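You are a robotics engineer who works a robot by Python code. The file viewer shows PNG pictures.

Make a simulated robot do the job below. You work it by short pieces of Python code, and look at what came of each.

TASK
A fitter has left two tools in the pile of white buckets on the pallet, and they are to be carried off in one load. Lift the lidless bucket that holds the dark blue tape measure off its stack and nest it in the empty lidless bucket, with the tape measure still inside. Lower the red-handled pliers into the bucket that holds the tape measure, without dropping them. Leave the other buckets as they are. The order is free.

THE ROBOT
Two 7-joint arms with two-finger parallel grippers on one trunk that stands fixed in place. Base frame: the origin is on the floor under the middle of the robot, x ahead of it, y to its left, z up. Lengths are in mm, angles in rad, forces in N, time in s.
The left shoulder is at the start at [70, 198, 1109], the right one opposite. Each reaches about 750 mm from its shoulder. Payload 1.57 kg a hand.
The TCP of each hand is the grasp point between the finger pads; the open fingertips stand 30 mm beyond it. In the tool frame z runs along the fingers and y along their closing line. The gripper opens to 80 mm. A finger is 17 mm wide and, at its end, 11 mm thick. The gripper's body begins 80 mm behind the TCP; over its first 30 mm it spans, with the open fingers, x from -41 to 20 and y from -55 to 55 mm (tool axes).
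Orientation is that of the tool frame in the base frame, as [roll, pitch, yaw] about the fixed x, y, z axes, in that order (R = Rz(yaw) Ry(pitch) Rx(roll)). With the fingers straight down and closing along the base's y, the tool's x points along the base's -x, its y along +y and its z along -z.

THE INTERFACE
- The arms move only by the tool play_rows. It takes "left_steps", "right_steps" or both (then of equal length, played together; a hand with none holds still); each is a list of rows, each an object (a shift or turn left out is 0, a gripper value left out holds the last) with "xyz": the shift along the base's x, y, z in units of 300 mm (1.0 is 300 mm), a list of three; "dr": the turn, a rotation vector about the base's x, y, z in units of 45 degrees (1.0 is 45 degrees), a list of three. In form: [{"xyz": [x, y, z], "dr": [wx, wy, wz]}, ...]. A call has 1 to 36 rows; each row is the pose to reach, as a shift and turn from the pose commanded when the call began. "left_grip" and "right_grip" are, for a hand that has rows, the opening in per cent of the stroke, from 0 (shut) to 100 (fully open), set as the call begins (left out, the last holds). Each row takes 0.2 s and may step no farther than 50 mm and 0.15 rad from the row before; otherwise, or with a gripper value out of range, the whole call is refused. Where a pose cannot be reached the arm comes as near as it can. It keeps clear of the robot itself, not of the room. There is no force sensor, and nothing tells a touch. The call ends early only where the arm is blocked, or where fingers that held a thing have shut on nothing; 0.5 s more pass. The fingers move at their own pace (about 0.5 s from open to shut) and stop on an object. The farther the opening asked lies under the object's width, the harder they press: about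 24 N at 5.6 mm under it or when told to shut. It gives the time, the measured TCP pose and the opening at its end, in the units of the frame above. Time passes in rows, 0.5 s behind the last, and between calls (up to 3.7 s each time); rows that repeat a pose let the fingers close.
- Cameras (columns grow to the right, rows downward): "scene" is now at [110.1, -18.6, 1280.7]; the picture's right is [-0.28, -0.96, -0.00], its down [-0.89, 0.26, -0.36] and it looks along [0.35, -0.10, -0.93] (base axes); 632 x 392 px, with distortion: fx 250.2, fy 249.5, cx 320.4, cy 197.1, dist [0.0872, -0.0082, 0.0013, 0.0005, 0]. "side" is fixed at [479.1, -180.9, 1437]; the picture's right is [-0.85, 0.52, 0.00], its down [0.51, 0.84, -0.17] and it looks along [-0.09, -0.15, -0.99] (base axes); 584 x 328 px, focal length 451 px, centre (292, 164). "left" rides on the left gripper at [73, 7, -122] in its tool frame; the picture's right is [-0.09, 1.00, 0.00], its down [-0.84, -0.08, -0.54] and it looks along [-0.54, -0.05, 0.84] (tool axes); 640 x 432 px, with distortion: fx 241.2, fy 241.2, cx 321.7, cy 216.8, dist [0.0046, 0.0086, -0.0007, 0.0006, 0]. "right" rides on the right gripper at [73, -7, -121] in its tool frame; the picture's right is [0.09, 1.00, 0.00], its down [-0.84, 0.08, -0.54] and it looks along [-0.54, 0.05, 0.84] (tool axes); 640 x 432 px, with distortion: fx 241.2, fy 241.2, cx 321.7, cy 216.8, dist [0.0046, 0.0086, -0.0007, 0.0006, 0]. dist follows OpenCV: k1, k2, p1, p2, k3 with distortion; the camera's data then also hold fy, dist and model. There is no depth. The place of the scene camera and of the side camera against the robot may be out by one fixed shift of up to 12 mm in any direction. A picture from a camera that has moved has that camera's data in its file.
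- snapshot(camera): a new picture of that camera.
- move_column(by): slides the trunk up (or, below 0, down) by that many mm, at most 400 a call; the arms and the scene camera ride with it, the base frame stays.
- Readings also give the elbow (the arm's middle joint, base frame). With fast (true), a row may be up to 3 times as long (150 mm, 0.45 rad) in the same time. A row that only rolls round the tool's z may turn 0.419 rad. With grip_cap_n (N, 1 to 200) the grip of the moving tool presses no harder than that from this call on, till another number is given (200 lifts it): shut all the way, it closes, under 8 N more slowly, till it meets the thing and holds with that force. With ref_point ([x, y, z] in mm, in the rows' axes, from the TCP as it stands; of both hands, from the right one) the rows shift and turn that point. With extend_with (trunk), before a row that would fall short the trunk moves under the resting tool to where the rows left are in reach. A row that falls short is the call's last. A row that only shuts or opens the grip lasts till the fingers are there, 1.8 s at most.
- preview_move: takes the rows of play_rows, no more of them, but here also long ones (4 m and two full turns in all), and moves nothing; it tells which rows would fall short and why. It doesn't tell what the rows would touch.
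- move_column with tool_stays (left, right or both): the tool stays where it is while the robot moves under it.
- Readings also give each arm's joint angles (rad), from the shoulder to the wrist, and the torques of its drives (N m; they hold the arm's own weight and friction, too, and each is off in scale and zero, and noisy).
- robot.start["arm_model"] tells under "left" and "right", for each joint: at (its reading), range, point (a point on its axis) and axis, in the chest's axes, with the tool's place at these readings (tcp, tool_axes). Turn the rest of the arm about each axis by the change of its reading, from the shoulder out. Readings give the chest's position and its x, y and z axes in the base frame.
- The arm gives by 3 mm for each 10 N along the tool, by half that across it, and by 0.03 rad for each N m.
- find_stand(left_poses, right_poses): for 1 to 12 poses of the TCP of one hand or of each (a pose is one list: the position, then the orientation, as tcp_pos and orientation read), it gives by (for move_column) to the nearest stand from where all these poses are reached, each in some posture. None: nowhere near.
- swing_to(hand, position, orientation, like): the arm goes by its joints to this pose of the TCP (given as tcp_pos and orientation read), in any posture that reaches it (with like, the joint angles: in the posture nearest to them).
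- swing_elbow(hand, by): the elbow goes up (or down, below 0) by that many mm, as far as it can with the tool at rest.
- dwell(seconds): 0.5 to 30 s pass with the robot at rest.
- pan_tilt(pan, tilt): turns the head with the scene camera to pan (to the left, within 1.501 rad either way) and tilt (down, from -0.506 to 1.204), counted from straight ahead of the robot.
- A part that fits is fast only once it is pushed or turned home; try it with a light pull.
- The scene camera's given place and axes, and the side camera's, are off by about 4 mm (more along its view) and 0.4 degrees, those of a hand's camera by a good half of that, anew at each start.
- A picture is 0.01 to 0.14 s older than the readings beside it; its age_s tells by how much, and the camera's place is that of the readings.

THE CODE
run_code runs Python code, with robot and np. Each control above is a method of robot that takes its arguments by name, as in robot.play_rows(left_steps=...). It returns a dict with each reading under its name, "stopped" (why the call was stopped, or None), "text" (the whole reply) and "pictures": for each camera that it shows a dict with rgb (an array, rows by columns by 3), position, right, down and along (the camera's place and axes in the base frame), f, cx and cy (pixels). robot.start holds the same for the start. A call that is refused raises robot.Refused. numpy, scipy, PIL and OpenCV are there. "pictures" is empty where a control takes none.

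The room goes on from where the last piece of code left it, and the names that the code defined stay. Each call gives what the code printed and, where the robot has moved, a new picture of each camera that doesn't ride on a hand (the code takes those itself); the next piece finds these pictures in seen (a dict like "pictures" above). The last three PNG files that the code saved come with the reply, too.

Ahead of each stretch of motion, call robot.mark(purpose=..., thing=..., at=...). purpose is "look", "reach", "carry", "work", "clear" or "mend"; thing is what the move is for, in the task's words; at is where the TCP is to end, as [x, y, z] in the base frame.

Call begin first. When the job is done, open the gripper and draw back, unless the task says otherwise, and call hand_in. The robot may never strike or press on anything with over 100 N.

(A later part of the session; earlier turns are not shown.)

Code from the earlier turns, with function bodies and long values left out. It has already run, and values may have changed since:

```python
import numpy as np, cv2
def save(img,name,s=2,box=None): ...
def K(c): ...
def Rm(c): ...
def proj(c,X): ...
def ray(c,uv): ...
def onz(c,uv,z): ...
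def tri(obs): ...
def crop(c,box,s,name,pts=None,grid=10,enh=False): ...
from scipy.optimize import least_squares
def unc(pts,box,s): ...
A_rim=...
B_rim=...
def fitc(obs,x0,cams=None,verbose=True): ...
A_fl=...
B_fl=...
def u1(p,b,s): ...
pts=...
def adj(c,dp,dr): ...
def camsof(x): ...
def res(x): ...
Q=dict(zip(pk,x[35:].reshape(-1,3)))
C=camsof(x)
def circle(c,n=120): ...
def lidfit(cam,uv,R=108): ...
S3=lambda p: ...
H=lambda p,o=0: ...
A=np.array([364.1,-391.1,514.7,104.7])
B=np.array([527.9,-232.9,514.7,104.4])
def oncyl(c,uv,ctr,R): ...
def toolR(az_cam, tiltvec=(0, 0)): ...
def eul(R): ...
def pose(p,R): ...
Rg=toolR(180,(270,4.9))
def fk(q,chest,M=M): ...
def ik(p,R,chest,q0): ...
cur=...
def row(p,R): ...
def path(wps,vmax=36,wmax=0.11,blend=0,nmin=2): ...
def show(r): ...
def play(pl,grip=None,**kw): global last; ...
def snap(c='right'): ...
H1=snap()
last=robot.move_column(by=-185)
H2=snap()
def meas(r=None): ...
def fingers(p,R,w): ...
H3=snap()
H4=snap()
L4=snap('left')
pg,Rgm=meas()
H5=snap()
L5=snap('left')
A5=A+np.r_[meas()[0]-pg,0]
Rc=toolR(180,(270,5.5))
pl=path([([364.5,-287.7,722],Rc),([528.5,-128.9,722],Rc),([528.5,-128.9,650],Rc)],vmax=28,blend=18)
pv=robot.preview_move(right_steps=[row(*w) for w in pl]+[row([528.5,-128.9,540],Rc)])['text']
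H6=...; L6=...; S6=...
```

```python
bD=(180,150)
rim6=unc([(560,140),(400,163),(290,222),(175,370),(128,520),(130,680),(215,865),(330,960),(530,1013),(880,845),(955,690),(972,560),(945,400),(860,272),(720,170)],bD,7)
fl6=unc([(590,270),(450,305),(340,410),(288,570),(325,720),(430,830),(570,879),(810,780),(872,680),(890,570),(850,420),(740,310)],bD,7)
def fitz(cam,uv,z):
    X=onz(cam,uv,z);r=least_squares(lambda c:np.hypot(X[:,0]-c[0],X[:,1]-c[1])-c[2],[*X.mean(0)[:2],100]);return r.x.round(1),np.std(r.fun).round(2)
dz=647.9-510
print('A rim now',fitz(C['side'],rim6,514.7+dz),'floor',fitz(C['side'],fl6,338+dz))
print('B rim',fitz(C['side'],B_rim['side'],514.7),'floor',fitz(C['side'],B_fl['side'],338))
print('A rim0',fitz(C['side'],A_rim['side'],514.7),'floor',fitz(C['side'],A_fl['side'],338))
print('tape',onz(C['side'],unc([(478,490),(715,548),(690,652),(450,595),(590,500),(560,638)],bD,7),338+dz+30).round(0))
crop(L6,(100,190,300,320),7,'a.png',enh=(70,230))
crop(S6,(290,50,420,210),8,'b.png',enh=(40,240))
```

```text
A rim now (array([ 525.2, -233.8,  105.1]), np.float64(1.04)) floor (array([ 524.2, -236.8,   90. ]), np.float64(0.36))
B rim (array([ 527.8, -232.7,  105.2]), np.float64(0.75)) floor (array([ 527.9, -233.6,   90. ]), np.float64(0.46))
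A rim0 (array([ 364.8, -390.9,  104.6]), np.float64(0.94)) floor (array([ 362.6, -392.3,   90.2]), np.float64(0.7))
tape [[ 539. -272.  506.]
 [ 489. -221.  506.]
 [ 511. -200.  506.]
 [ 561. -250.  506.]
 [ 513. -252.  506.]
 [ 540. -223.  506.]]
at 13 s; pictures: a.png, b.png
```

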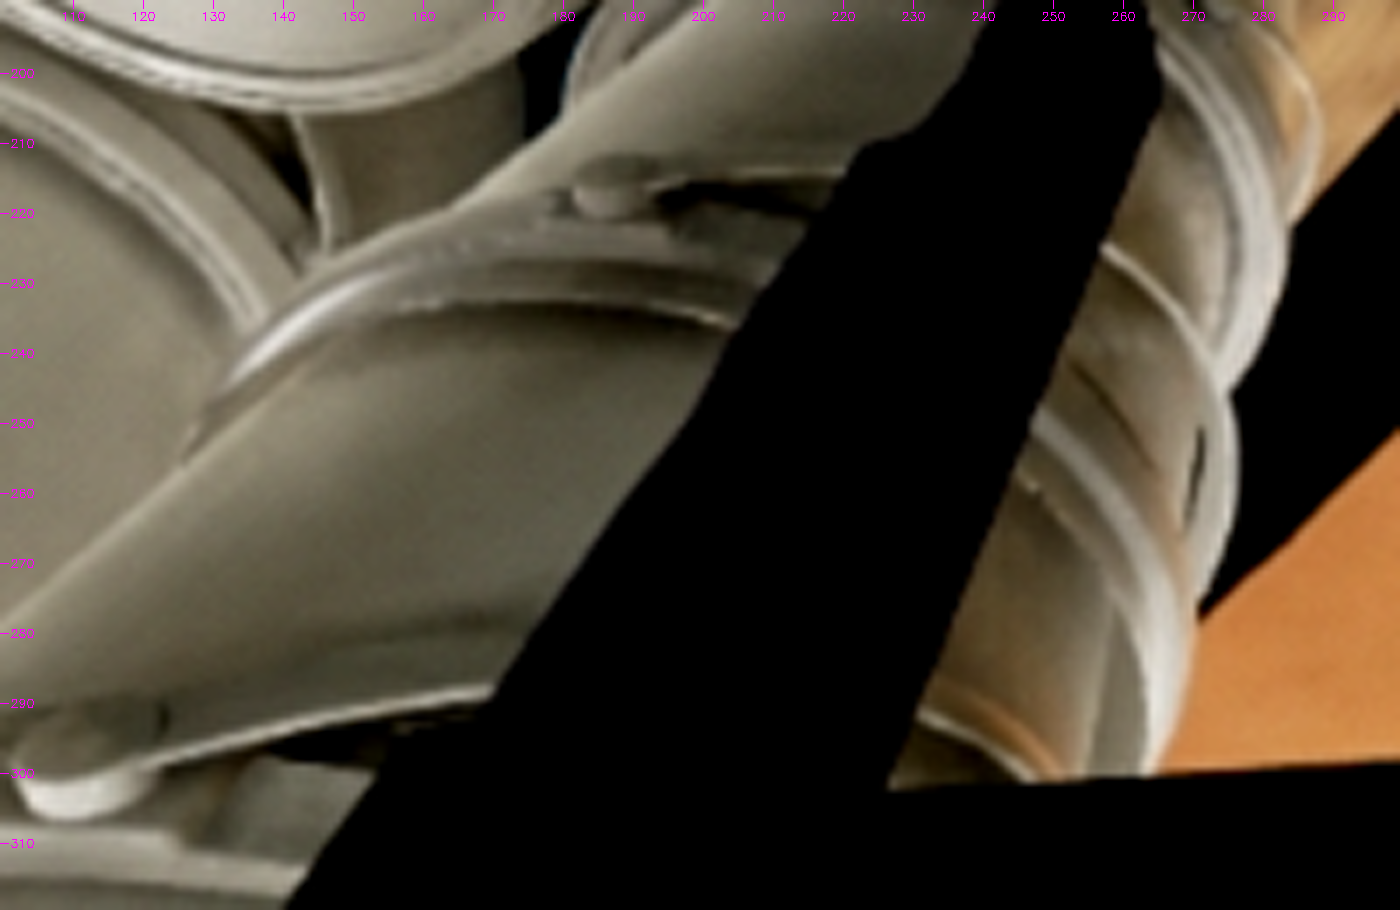

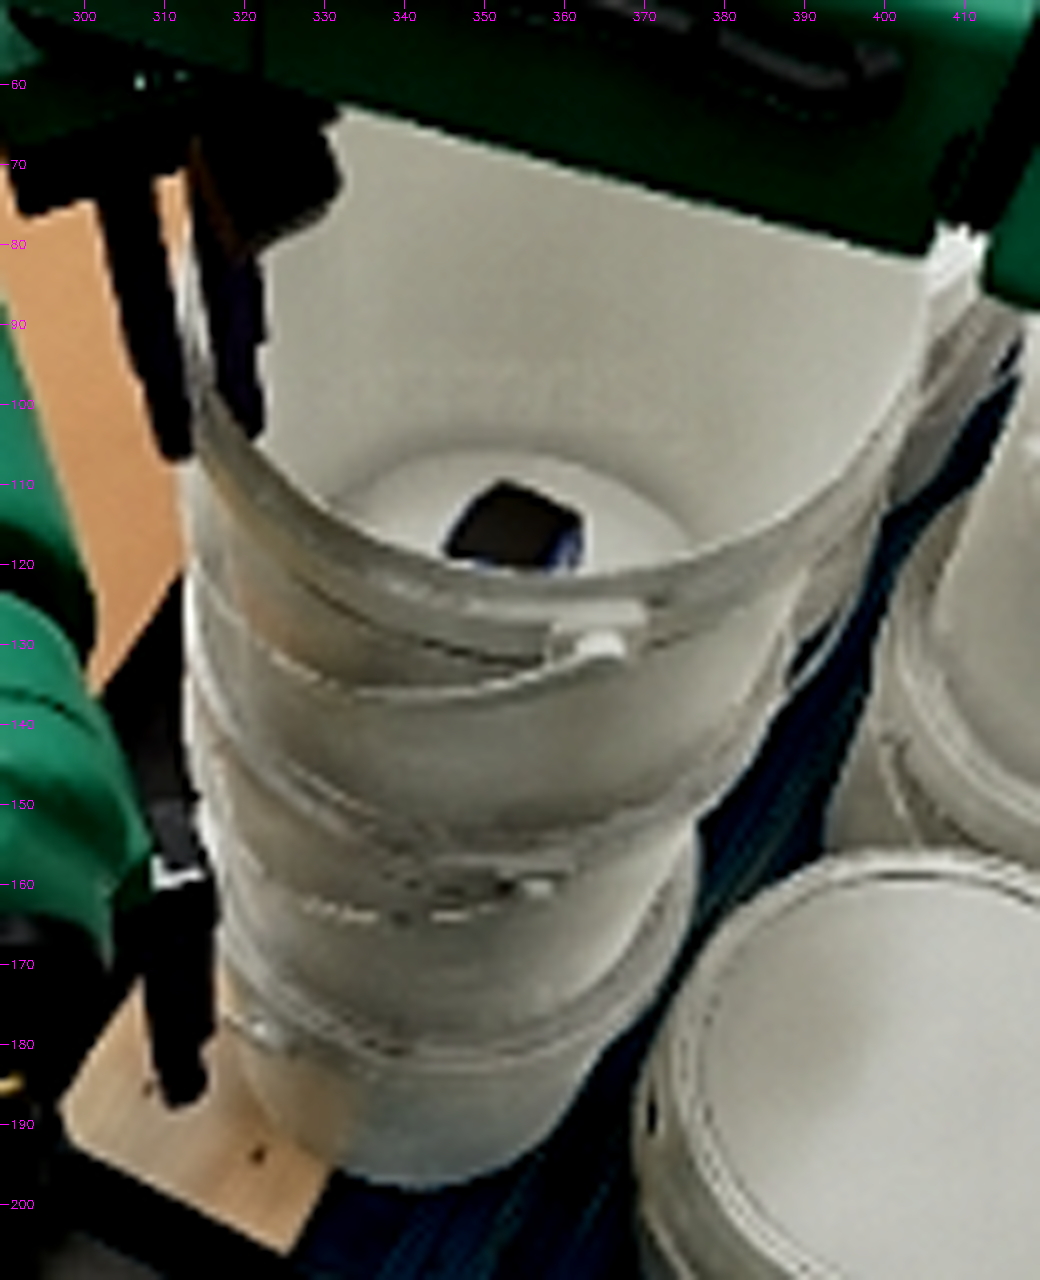

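```python
def tapec(h):
    im=h['rgb'].astype(int);m=(im[...,2]-im[...,0]>45);m[:60]=0;m[170:]=0;m[:,:190]=0;m[:,290:]=0
    n,l,st,ce=cv2.connectedComponentsWithStats(m.astype(np.uint8));i=1+np.argmax(st[1:,4]);return ce[i].round(1),st[i,4]
Rn=toolR(180,(270,5.1))
play(path([([531,-127.6,630],Rn),([531,-127.6,573],Rn)],vmax=16,blend=6))
H7=snap();L7=snap('left');D7=snap('side');S7=snap('scene')
print([tapec(h) for h in (H3,H4,H5,H6,H7)])
A7=B+np.r_[0,0,meas()[0][2]-pg[2],0]
crop(L7,(60,170,300,380),6,'a.png',enh=(50,240),pts=[(proj(L7,circle(B)),(0,0,255))])
crop(S7,(290,50,420,210),8,'b.png',enh=(40,240))
crop(D7,(180,150,350,320),7,'c.png',pts=[(proj(C['side'],circle(A7)),(255,0,0))])
```

```text
{'stopped': None, 'time_s': 15.2, 'right_tcp_pos': [530.9, -129.0, 570.9], 'right_orientation': [-3.053, 0.0, -3.141], 'right_grip_width': 9.0, 'right_joint angles': [1.136, 0.431, -1.424, 1.333, 1.138, -1.508, 0.902], 'right_joint torques': [15.25, -0.69, 5.95, 2.14, -1.23, -0.61, 0.06], 'right_elbow': [287.4, -278.2, 827.9], "right joints allow a turn about the tool's z of": [2.618, -3.84], 'chest position': [4.2, -0.4, 922.3]}
[(array([241.1, 122.7]), np.int32(264)), (array([241.9, 121.7]), np.int32(278)), (array([242.1, 120.7]), np.int32(274)), (array([242. , 120.8]), np.int32(271)), (array([242. , 120.9]), np.int32(268))]
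at 15 s; pictures: scene, side, a.png, b.png, c.png
```

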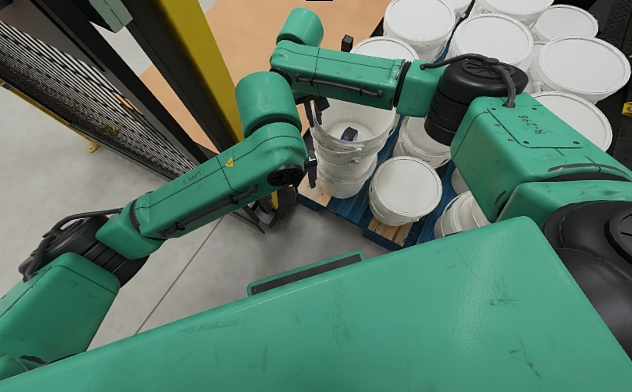

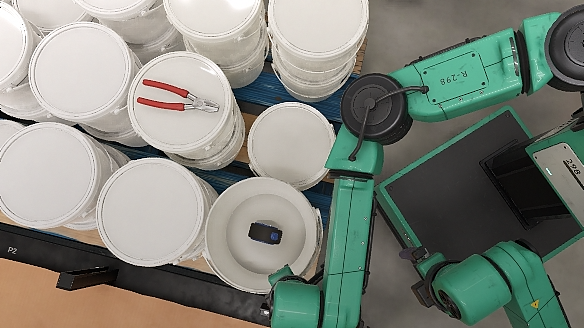

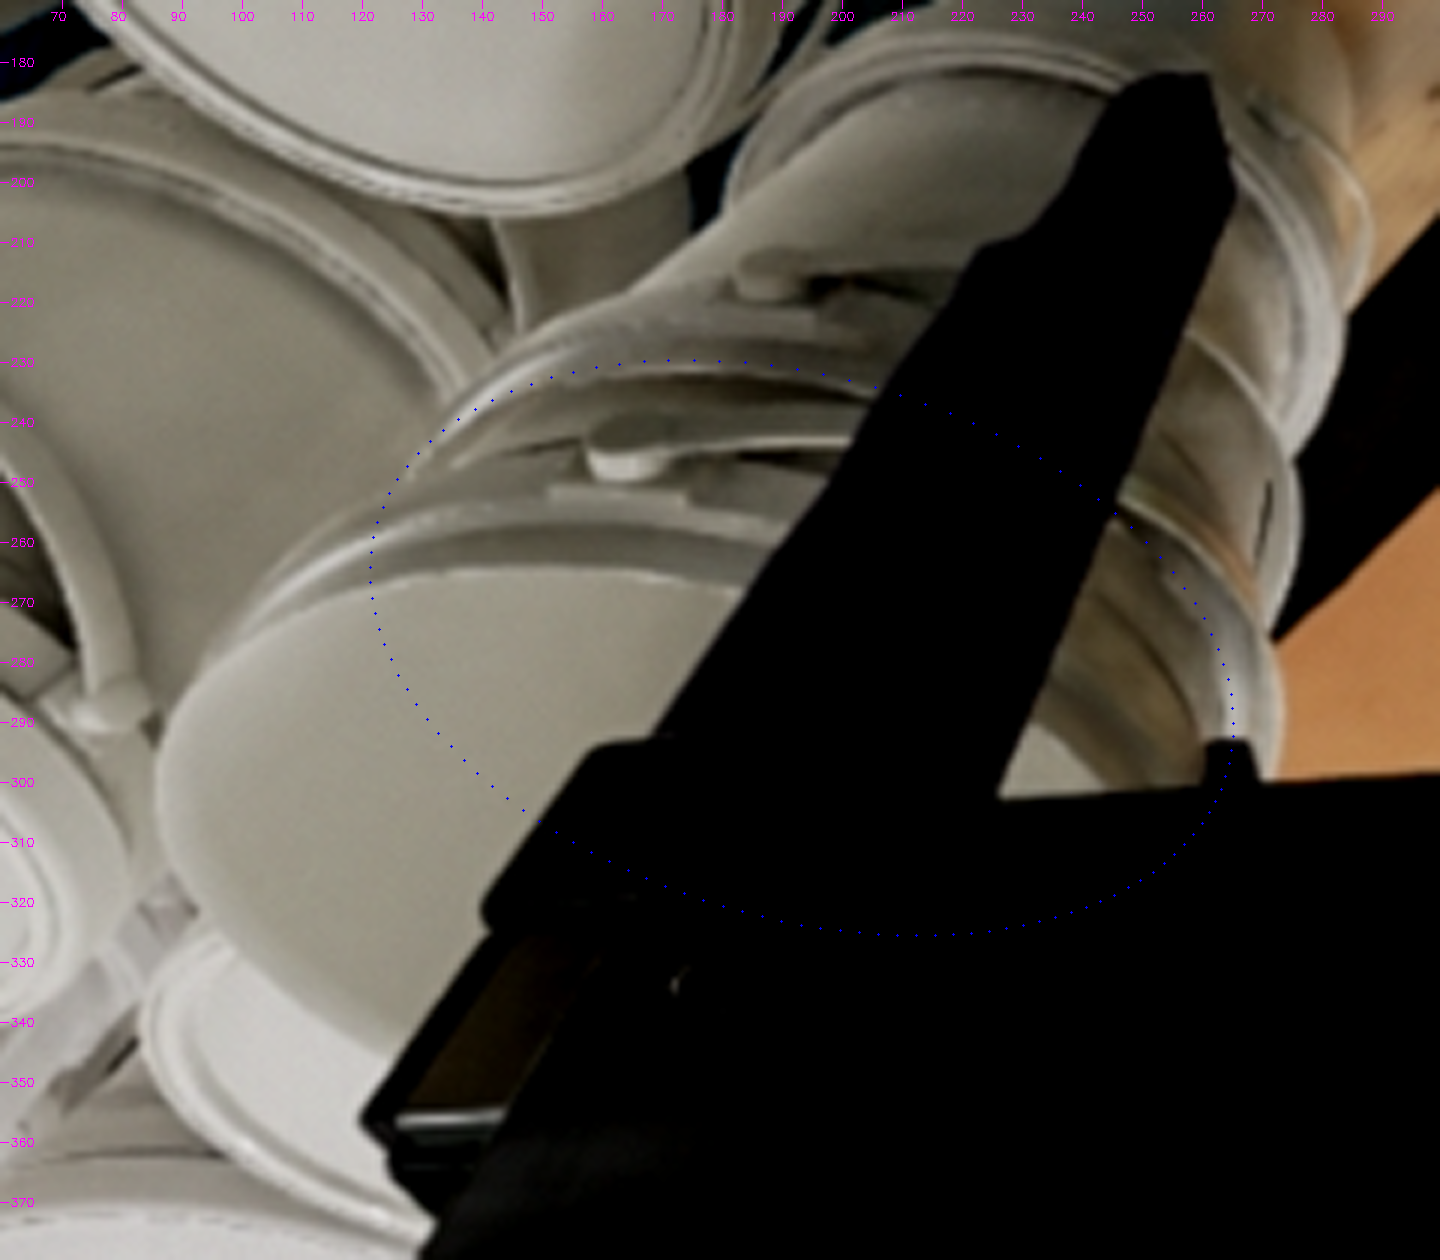

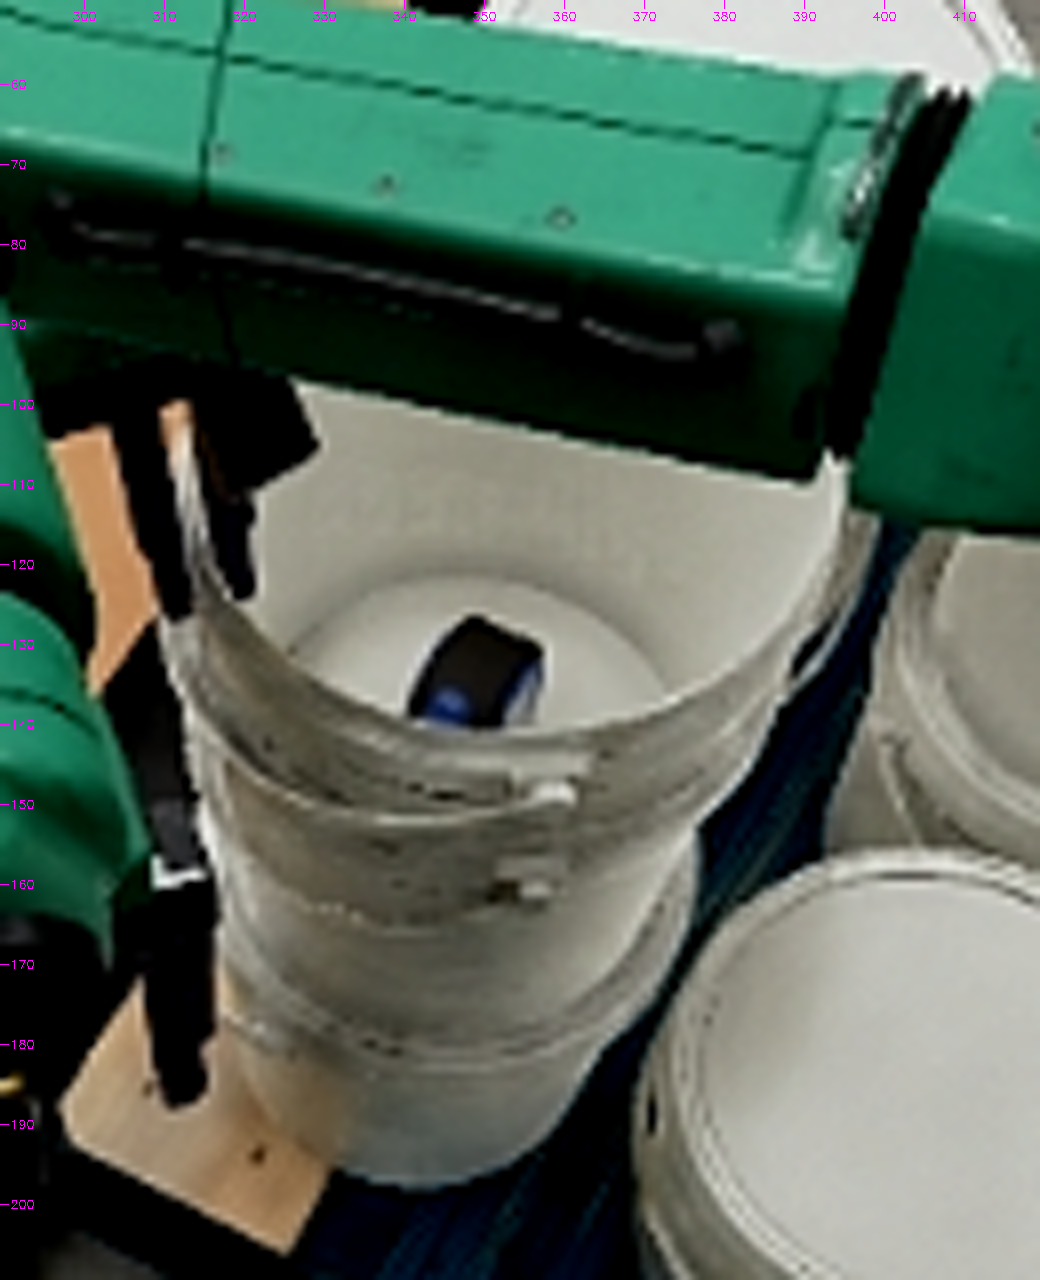

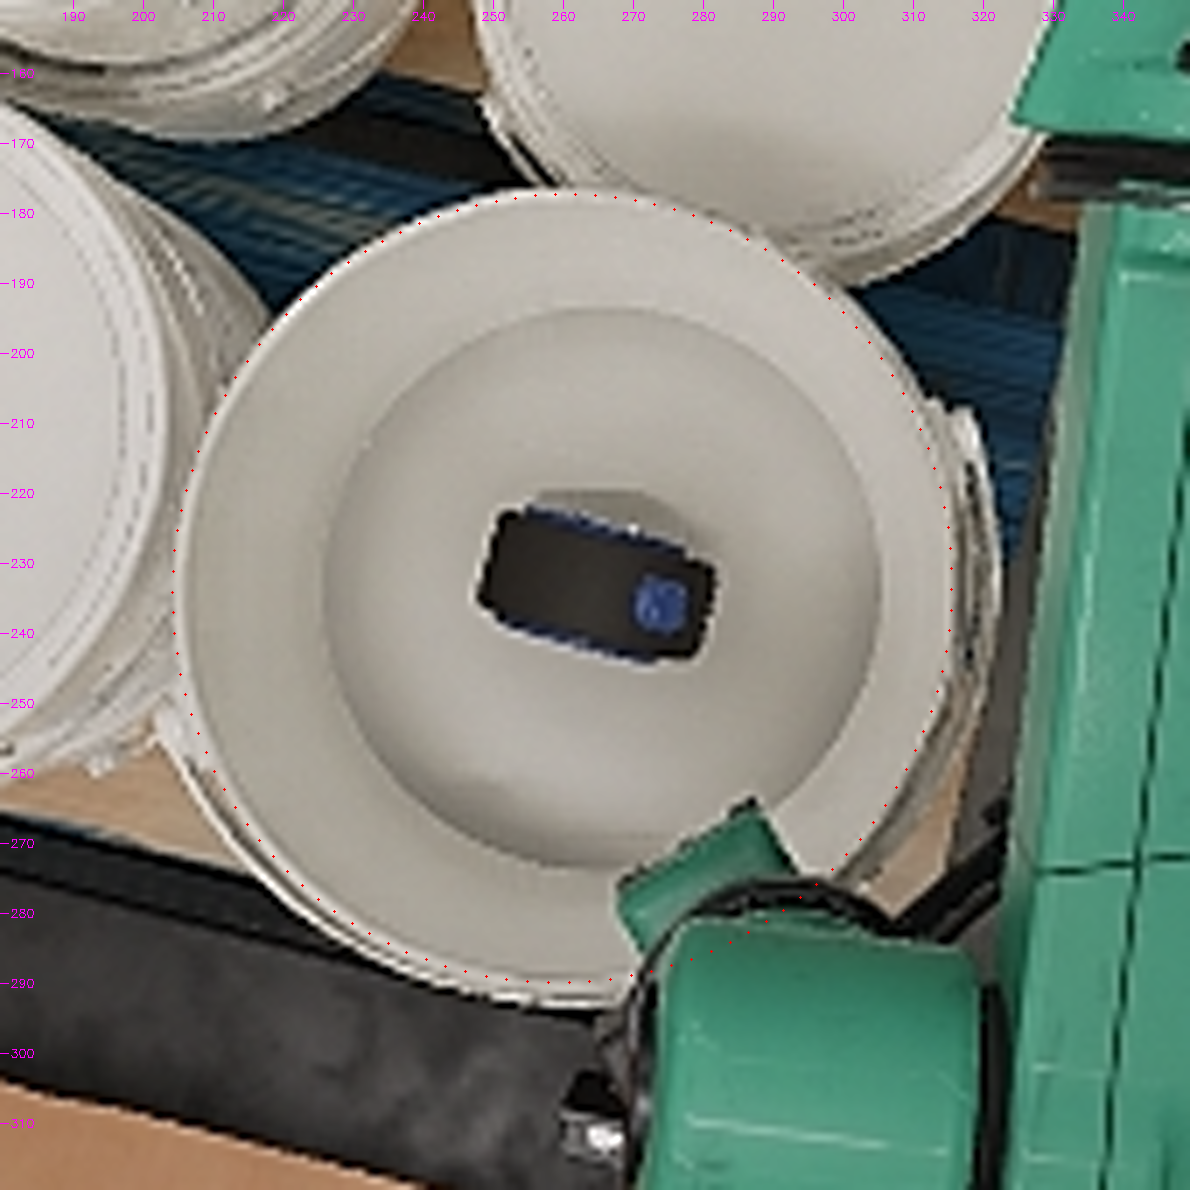

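```python
play(path([([531,-127.8,552],Rn)],vmax=7))
H8=snap();L8=snap('left');D8=snap('side');S8=snap('scene')
print([tapec(h) for h in (H7,H8)])
A8=B+np.r_[0,0,meas()[0][2]-pg[2],0]
crop(L8,(60,170,300,380),6,'a.png',enh=(50,240),pts=[(proj(L8,circle(B)),(0,0,255))])
crop(S8,(290,70,420,210),8,'b.png',enh=(40,240))
save(np.hstack([crop(h,(220,0,400,260),4,None) for h in (H7,H8)]),'c.png',1)
```

```text
{'stopped': None, 'time_s': 16.6, 'right_tcp_pos': [531.2, -128.3, 554.4], 'right_orientation': [-3.058, -0.002, 3.141], 'right_grip_width': 9.0, 'right_joint angles': [1.129, 0.415, -1.466, 1.286, 1.148, -1.45, 0.894], 'right_joint torques': [11.72, 0.12, 3.81, 1.0, -1.23, -0.74, 0.04], 'right_elbow': [288.1, -274.8, 826.1], "right joints allow a turn about the tool's z of": [2.618, -3.84], 'chest position': [2.5, 0.7, 924.4]}
[(array([242. , 120.9]), np.int32(268)), (array([242.5, 120.7]), np.int32(277))]
at 17 s; pictures: scene, side, a.png, b.png, c.png
```

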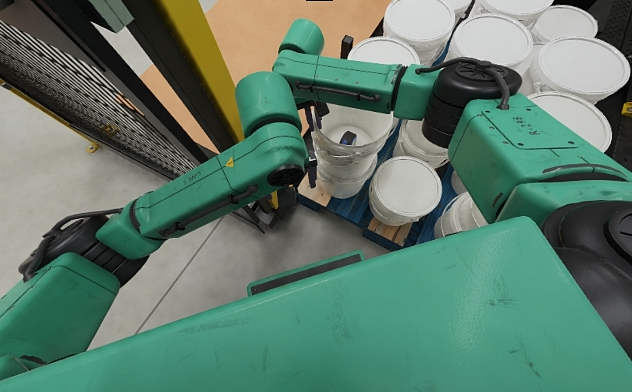

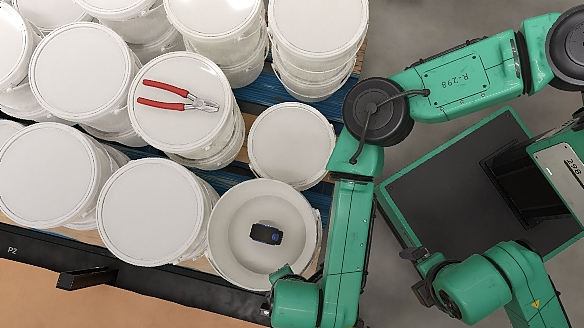

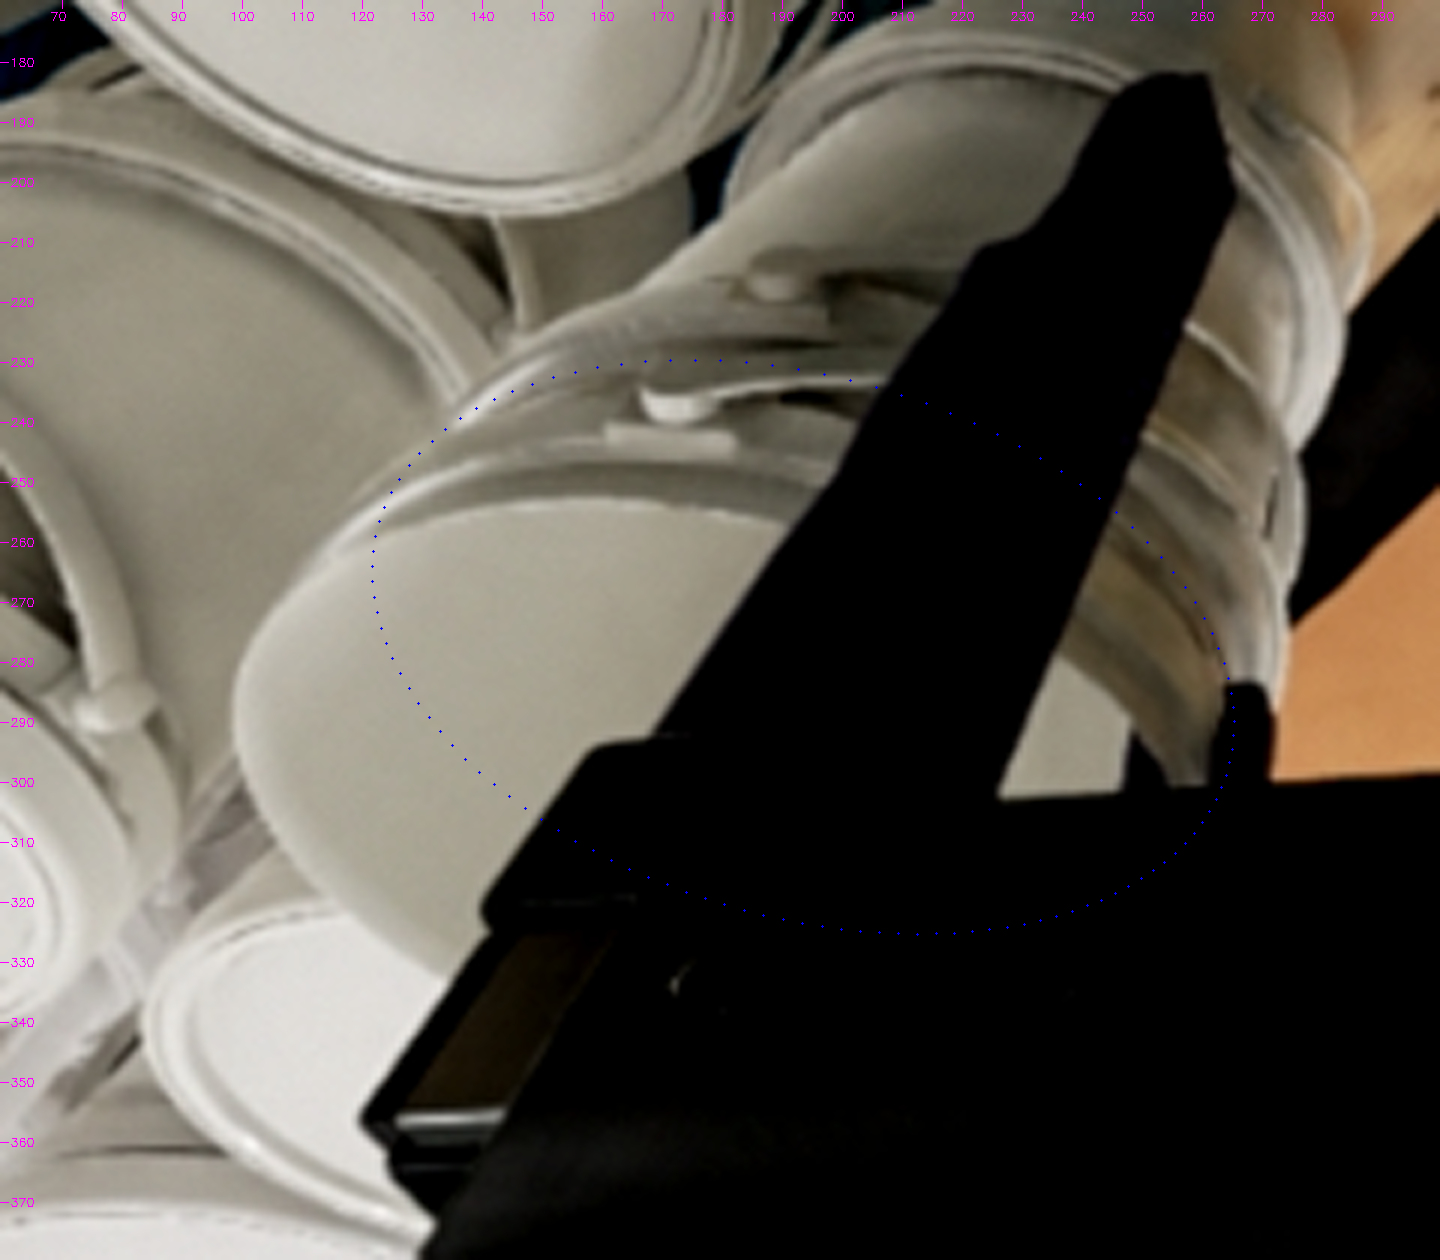

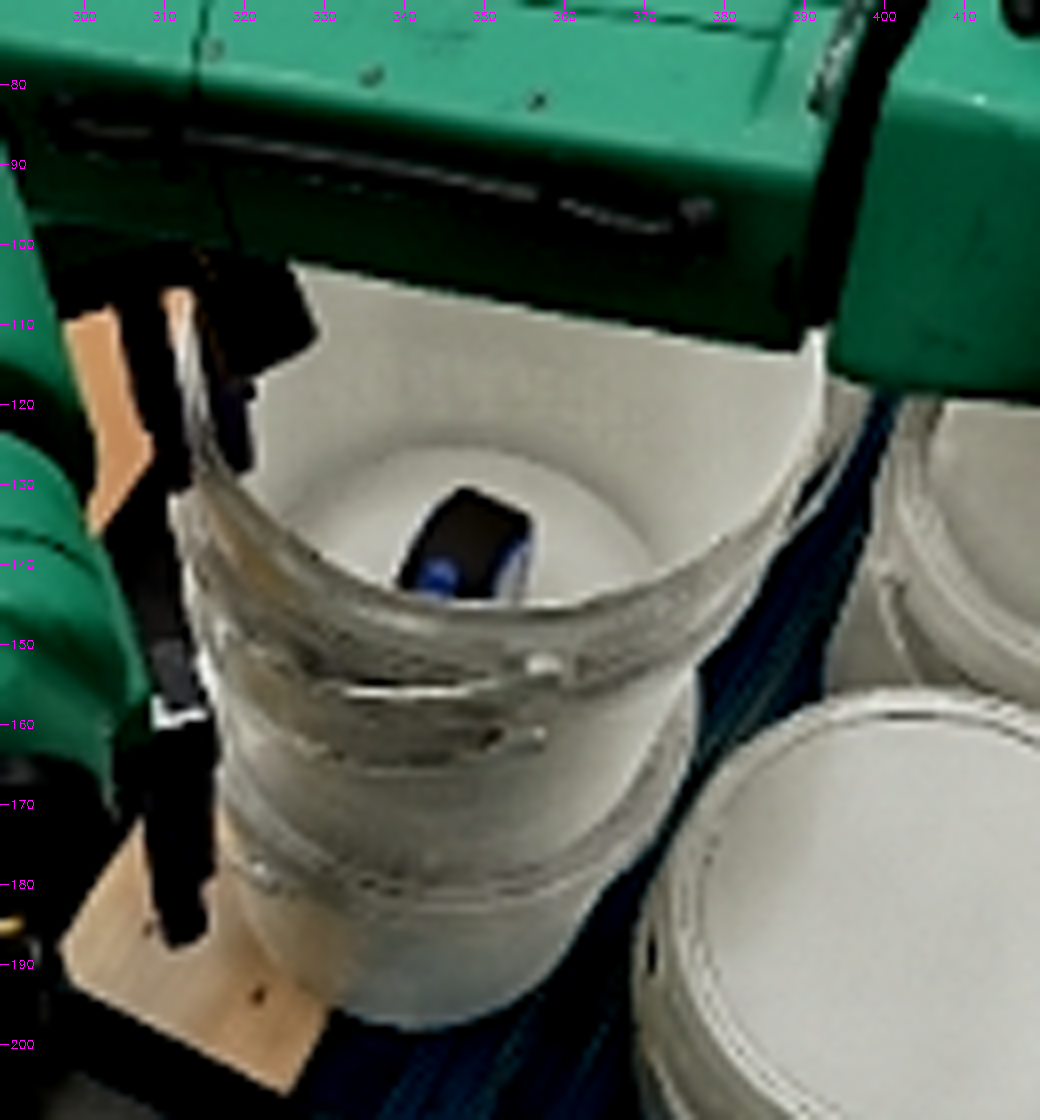

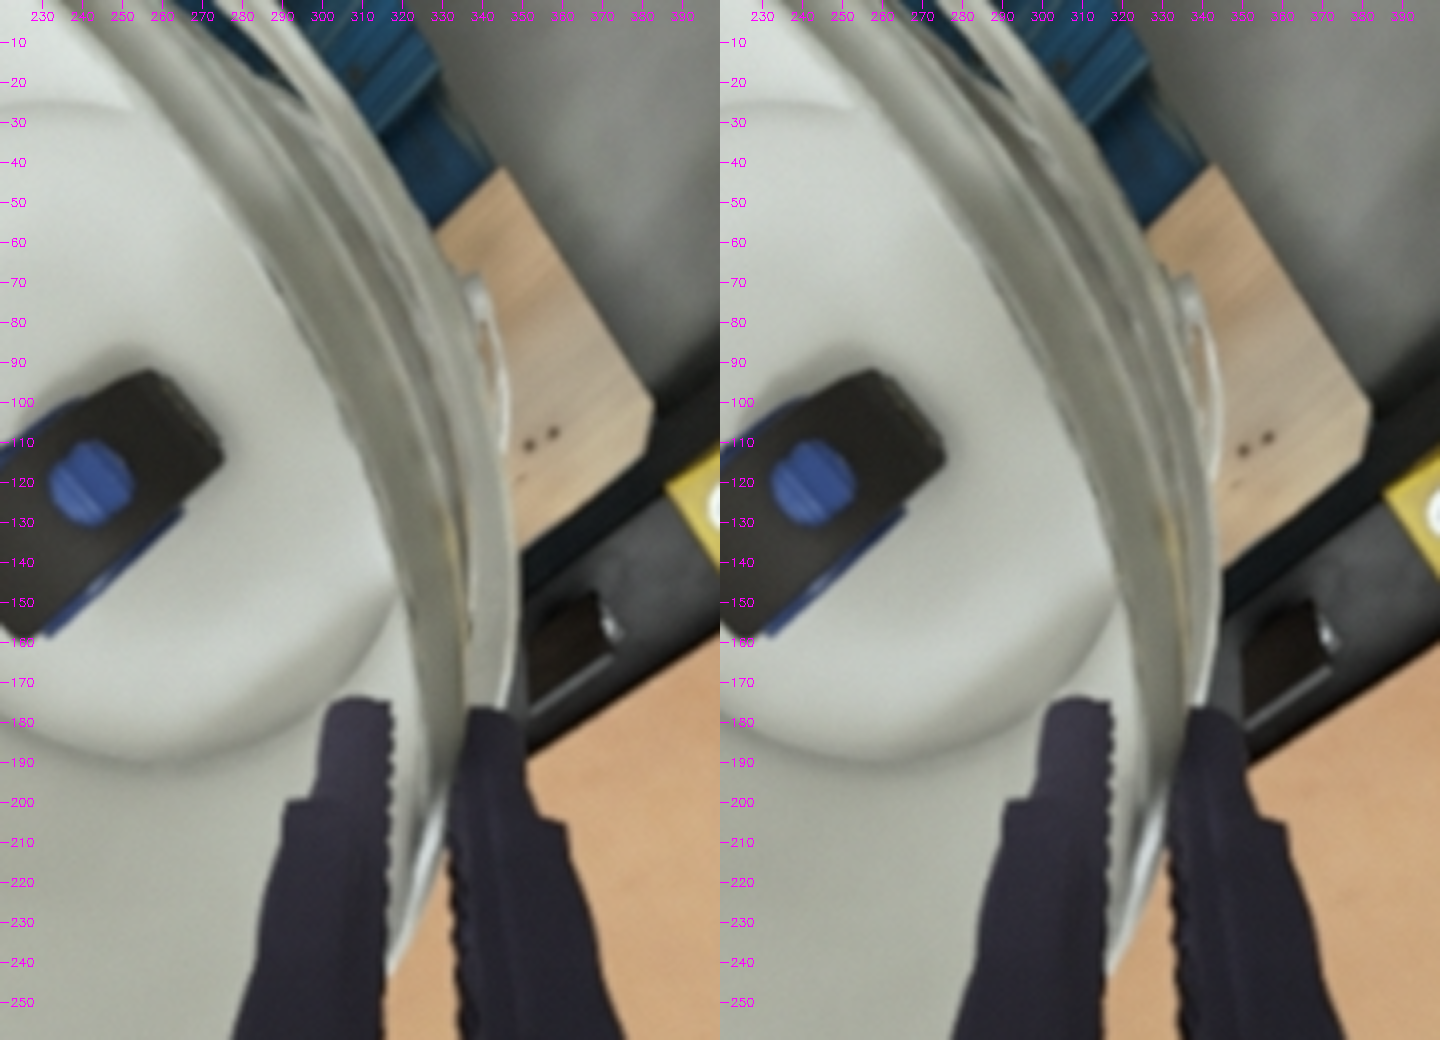

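```python
robot.mark(purpose='clear',thing='lidless bucket that holds the tape measure',at=[531,-124,625])
play([(cur['p'],cur['R'])],grip=40)
H9=snap();L9=snap('left');D9=snap('side');S9=snap('scene')
print([tapec(h) for h in (H3,H8,H9)])
A9=B+np.r_[0,0,44,0]
crop(L9,(60,170,300,380),6,'a.png',enh=(50,240),pts=[(proj(L9,circle(B)),(0,0,255)),(proj(L9,circle(A9)),(255,0,0))])
crop(H9,(0,0,640,432),2,'b.png',pts=[(proj(H9,circle(A9)),(255,0,0))],grid=40)
```

```text
{'stopped': None, 'time_s': 17.8, 'right_tcp_pos': [531.6, -128.5, 551.4], 'right_orientation': [-3.058, -0.004, 3.141], 'right_grip_width': 31.8, 'right_joint angles': [1.126, 0.408, -1.468, 1.276, 1.145, -1.445, 0.89], 'right_joint torques': [13.31, -0.36, 4.77, 1.24, -0.74, -0.1, -0.03], 'right_elbow': [287.6, -270.1, 821.7], "right joints allow a turn about the tool's z of": [2.618, -3.84], 'chest position': [2.7, 0.8, 924.3]}
[(array([241.1, 122.7]), np.int32(264)), (array([242.5, 120.7]), np.int32(277)), (array([239. , 120.7]), np.int32(283))]
at 18 s; pictures: scene, side, a.png, b.png
```

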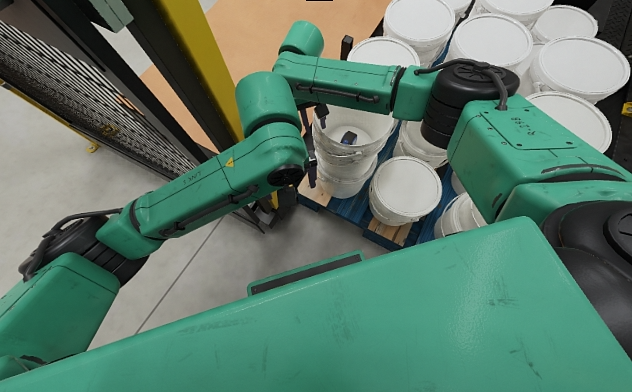

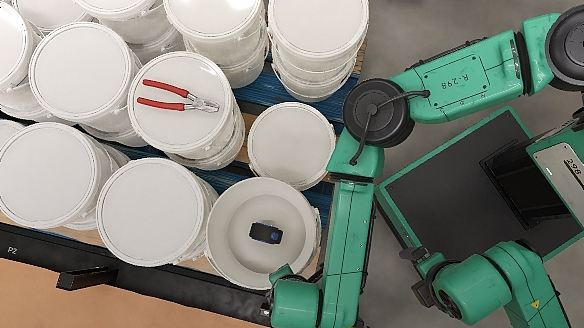

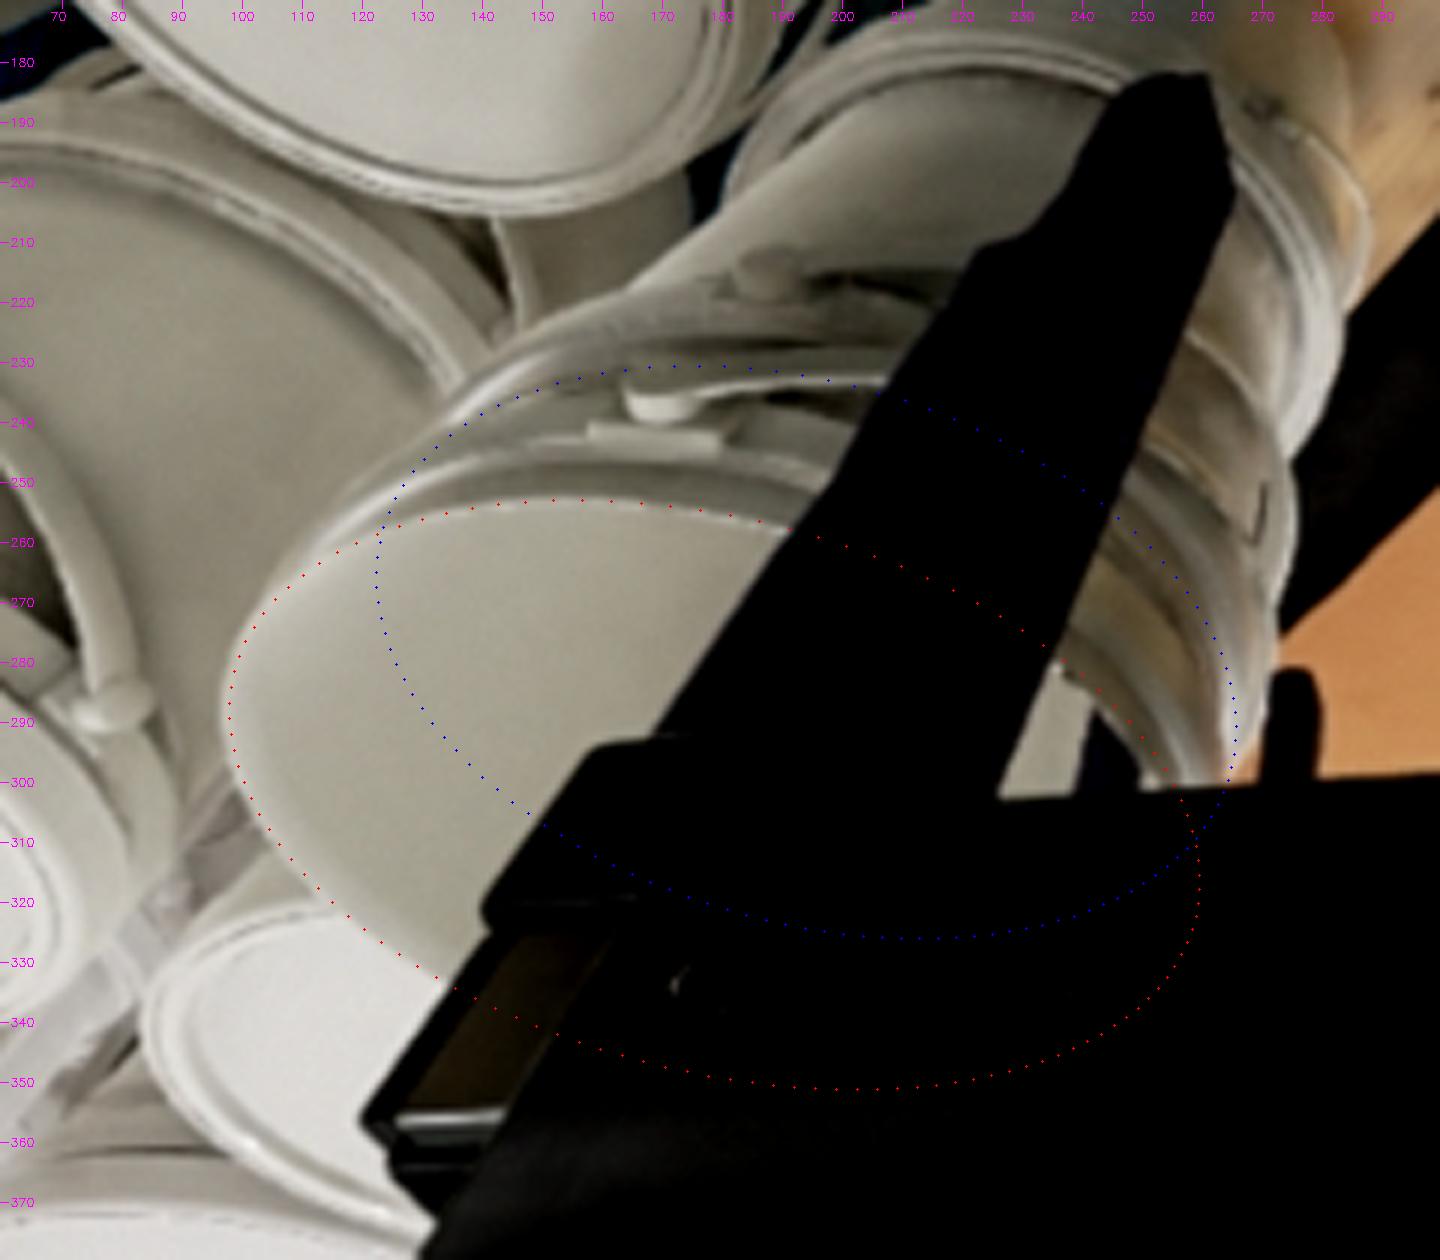

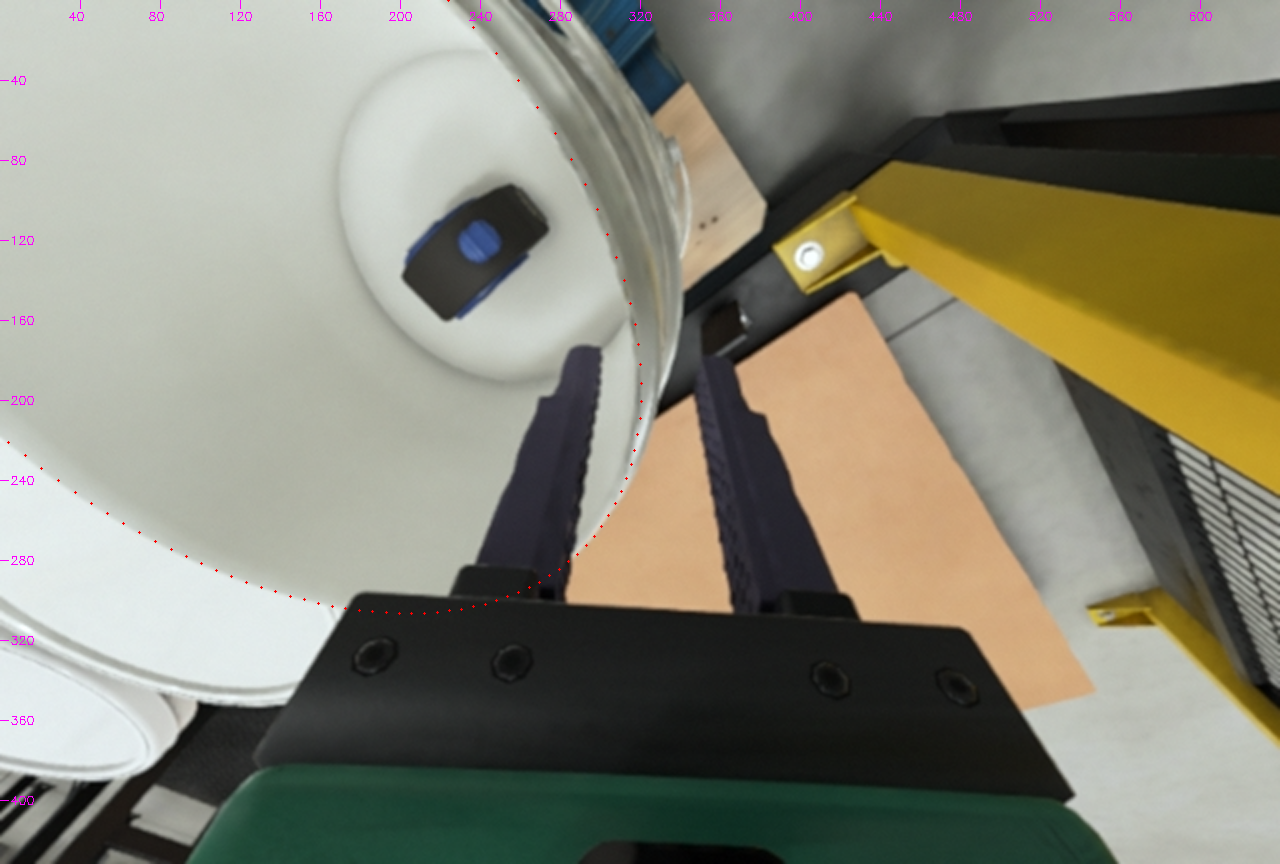

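```python
bH2=(0,190);bH1=(95,130)
ex={'h1end':[(H2,u1((125,715),bH2,6)),(H1,u1((320,755),bH1,8))],
'h2end':[(H2,u1((345,815),bH2,6)),(H1,u1((476,868),bH1,8))],
'h1st':[(H2,u1((335,530),bH2,6)),(H1,u1((558,552),bH1,8))],
'h2st':[(H2,u1((505,615),bH2,6)),(H1,u1((673,640),bH1,8))],
'piv':[(H2,u1((472,520),bH2,6)),(H1,u1((682,527),bH1,8))],
'tip':[(H2,u1((615,372),bH2,6)),(H1,u1((795,402),bH1,8))]}
for k in ex:
    X,e=tri(ex[k]);X2,e2=tri(ex[k]+[(C[c],uv) for c,uv in pts[k].items()]);Q[k]=X2
    print(k,X.round(1),X2.round(1),[a.tolist() for a in e2])
hend=(Q['h1end']+Q['h2end'])/2;ax=(Q['tip']-hend);print(np.linalg.norm(ax),np.degrees(np.arctan2(ax[1],ax[0])))
ax[2]=0;ax/=np.linalg.norm(ax);az=np.degrees(np.arctan2(ax[1],ax[0]))
Rp=toolR(az,(az+180,33))
gp=Q['tip']-ax*84;gp[2]=524
pp=gp-Rp[:,2]*24;print(gp,pp)
pre=pp+np.r_[ax[:2]*22,48]
pl=path([([531,-124,630],Rn),([505,-420,640],Rp),(pre,Rp)],vmax=38,wmax=0.12,blend=14)
for w in pl[:7]: print(w[0].round(0))
Rq=toolR(45,(45,35));d=np.array([.7071,.7071,0]);pq=np.array([528,-233,382+103])+d*51
print(robot.preview_move(right_steps=[row(*w) for w in pl]+[row(pp,Rp),row(pp+[0,0,90],Rp),row(pq+[-10,-10,200],Rq),row(pq,Rq)])['text'])
```

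```text
h1end [ 580.1 -634.2  525.4] [ 578.4 -633.8  526.3] [[-2.6, -0.8], [0.2, -0.1], [0.0, 0.2], [-0.3, -0.0], [0.3, 0.3]]
h2end [ 609.2 -605.5  525.5] [ 607.7 -605.5  526.6] [[-2.6, -0.3], [0.0, 0.1], [-0.2, 0.3], [-0.3, 0.2], [0.2, 0.1]]
h1st [ 515.6 -561.3  525.1] [ 513.8 -560.5  526.7] [[-2.6, -0.4], [-0.1, -0.1], [-0.3, 0.5], [-0.3, 0.0], [-0.1, -0.2]]
h2st [ 535.6 -540.8  524.5] [ 533.5 -540.6  526.7] [[-3.5, -0.1], [-0.4, 0.0], [-0.3, 0.6], [-0.6, 0.0], [0.2, -0.5]]
piv [ 503.6 -528.9  528.6] [ 501.3 -528.3  530. ] [[-3.0, -1.2], [0.1, -0.3], [0.1, 0.5], [-0.2, -0.4], [0.3, 0.1]]
tip [ 478.8 -507.3  513.9] [ 473.  -501.3  522.2] [[-5.0, 0.8], [1.0, -0.1], [-0.3, 0.3], [0.4, 0.6], [1.8, 0.5]]
168.6718823061014 135.41162066169784
[ 532.80148794 -560.2299126   524.        ] [ 523.49249436 -551.05372138  544.12809363]
[ 531. -127.  564.]
[ 531. -126.  588.]
[ 531. -127.  621.]
[ 528. -153.  631.]
[ 525. -189.  632.]
[ 522. -224.  633.]
[ 519. -260.  635.]
every row is in reach
at 18 s; pictures: scene, side
```

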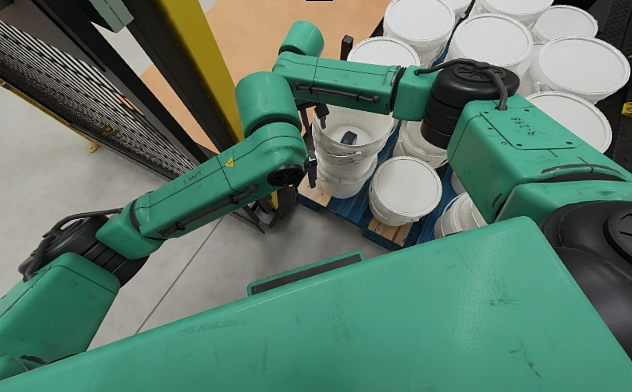

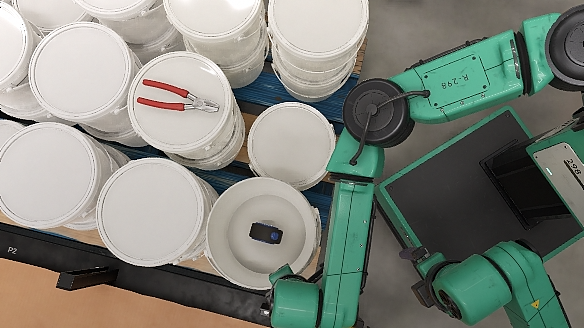

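```python
robot.mark(purpose='reach',thing='red-handled pliers',at=[float(v) for v in pp.round()])
play(pl,grip=88)
H10=snap();L10=snap('left');D10=snap('side');S10=snap('scene')
pm,Rm_=meas()
QQ=np.array([Q[k] for k in ex])
crop(H10,(190,20,450,260),5,'a.png',pts=[(proj(H10,QQ),(0,0,255)),(proj(H10,fingers(pm,Rm_,last['right_grip_width'])),(0,255,0))])
crop(D10,(180,150,350,320),7,'b.png',pts=[(proj(C['side'],circle(A9)),(255,0,0))])
```

```text
{'stopped': None, 'time_s': 21.4, 'right_tcp_pos': [508.5, -535.6, 591.6], 'right_orientation': [3.141, 0.57, 2.361], 'right_grip_width': 69.7, 'right_joint angles': [0.915, 1.295, -1.382, 1.463, 0.812, -0.86, 1.318], 'right_joint torques': [7.93, 5.87, 5.55, 0.02, -0.97, 0.15, 0.06], 'right_elbow': [148.1, -429.3, 867.7], "right joints allow a turn about the tool's z of": [1.745, -4.363], 'chest position': [2.2, -0.8, 923.1]}
at 21 s; pictures: scene, side, a.png, b.png
```

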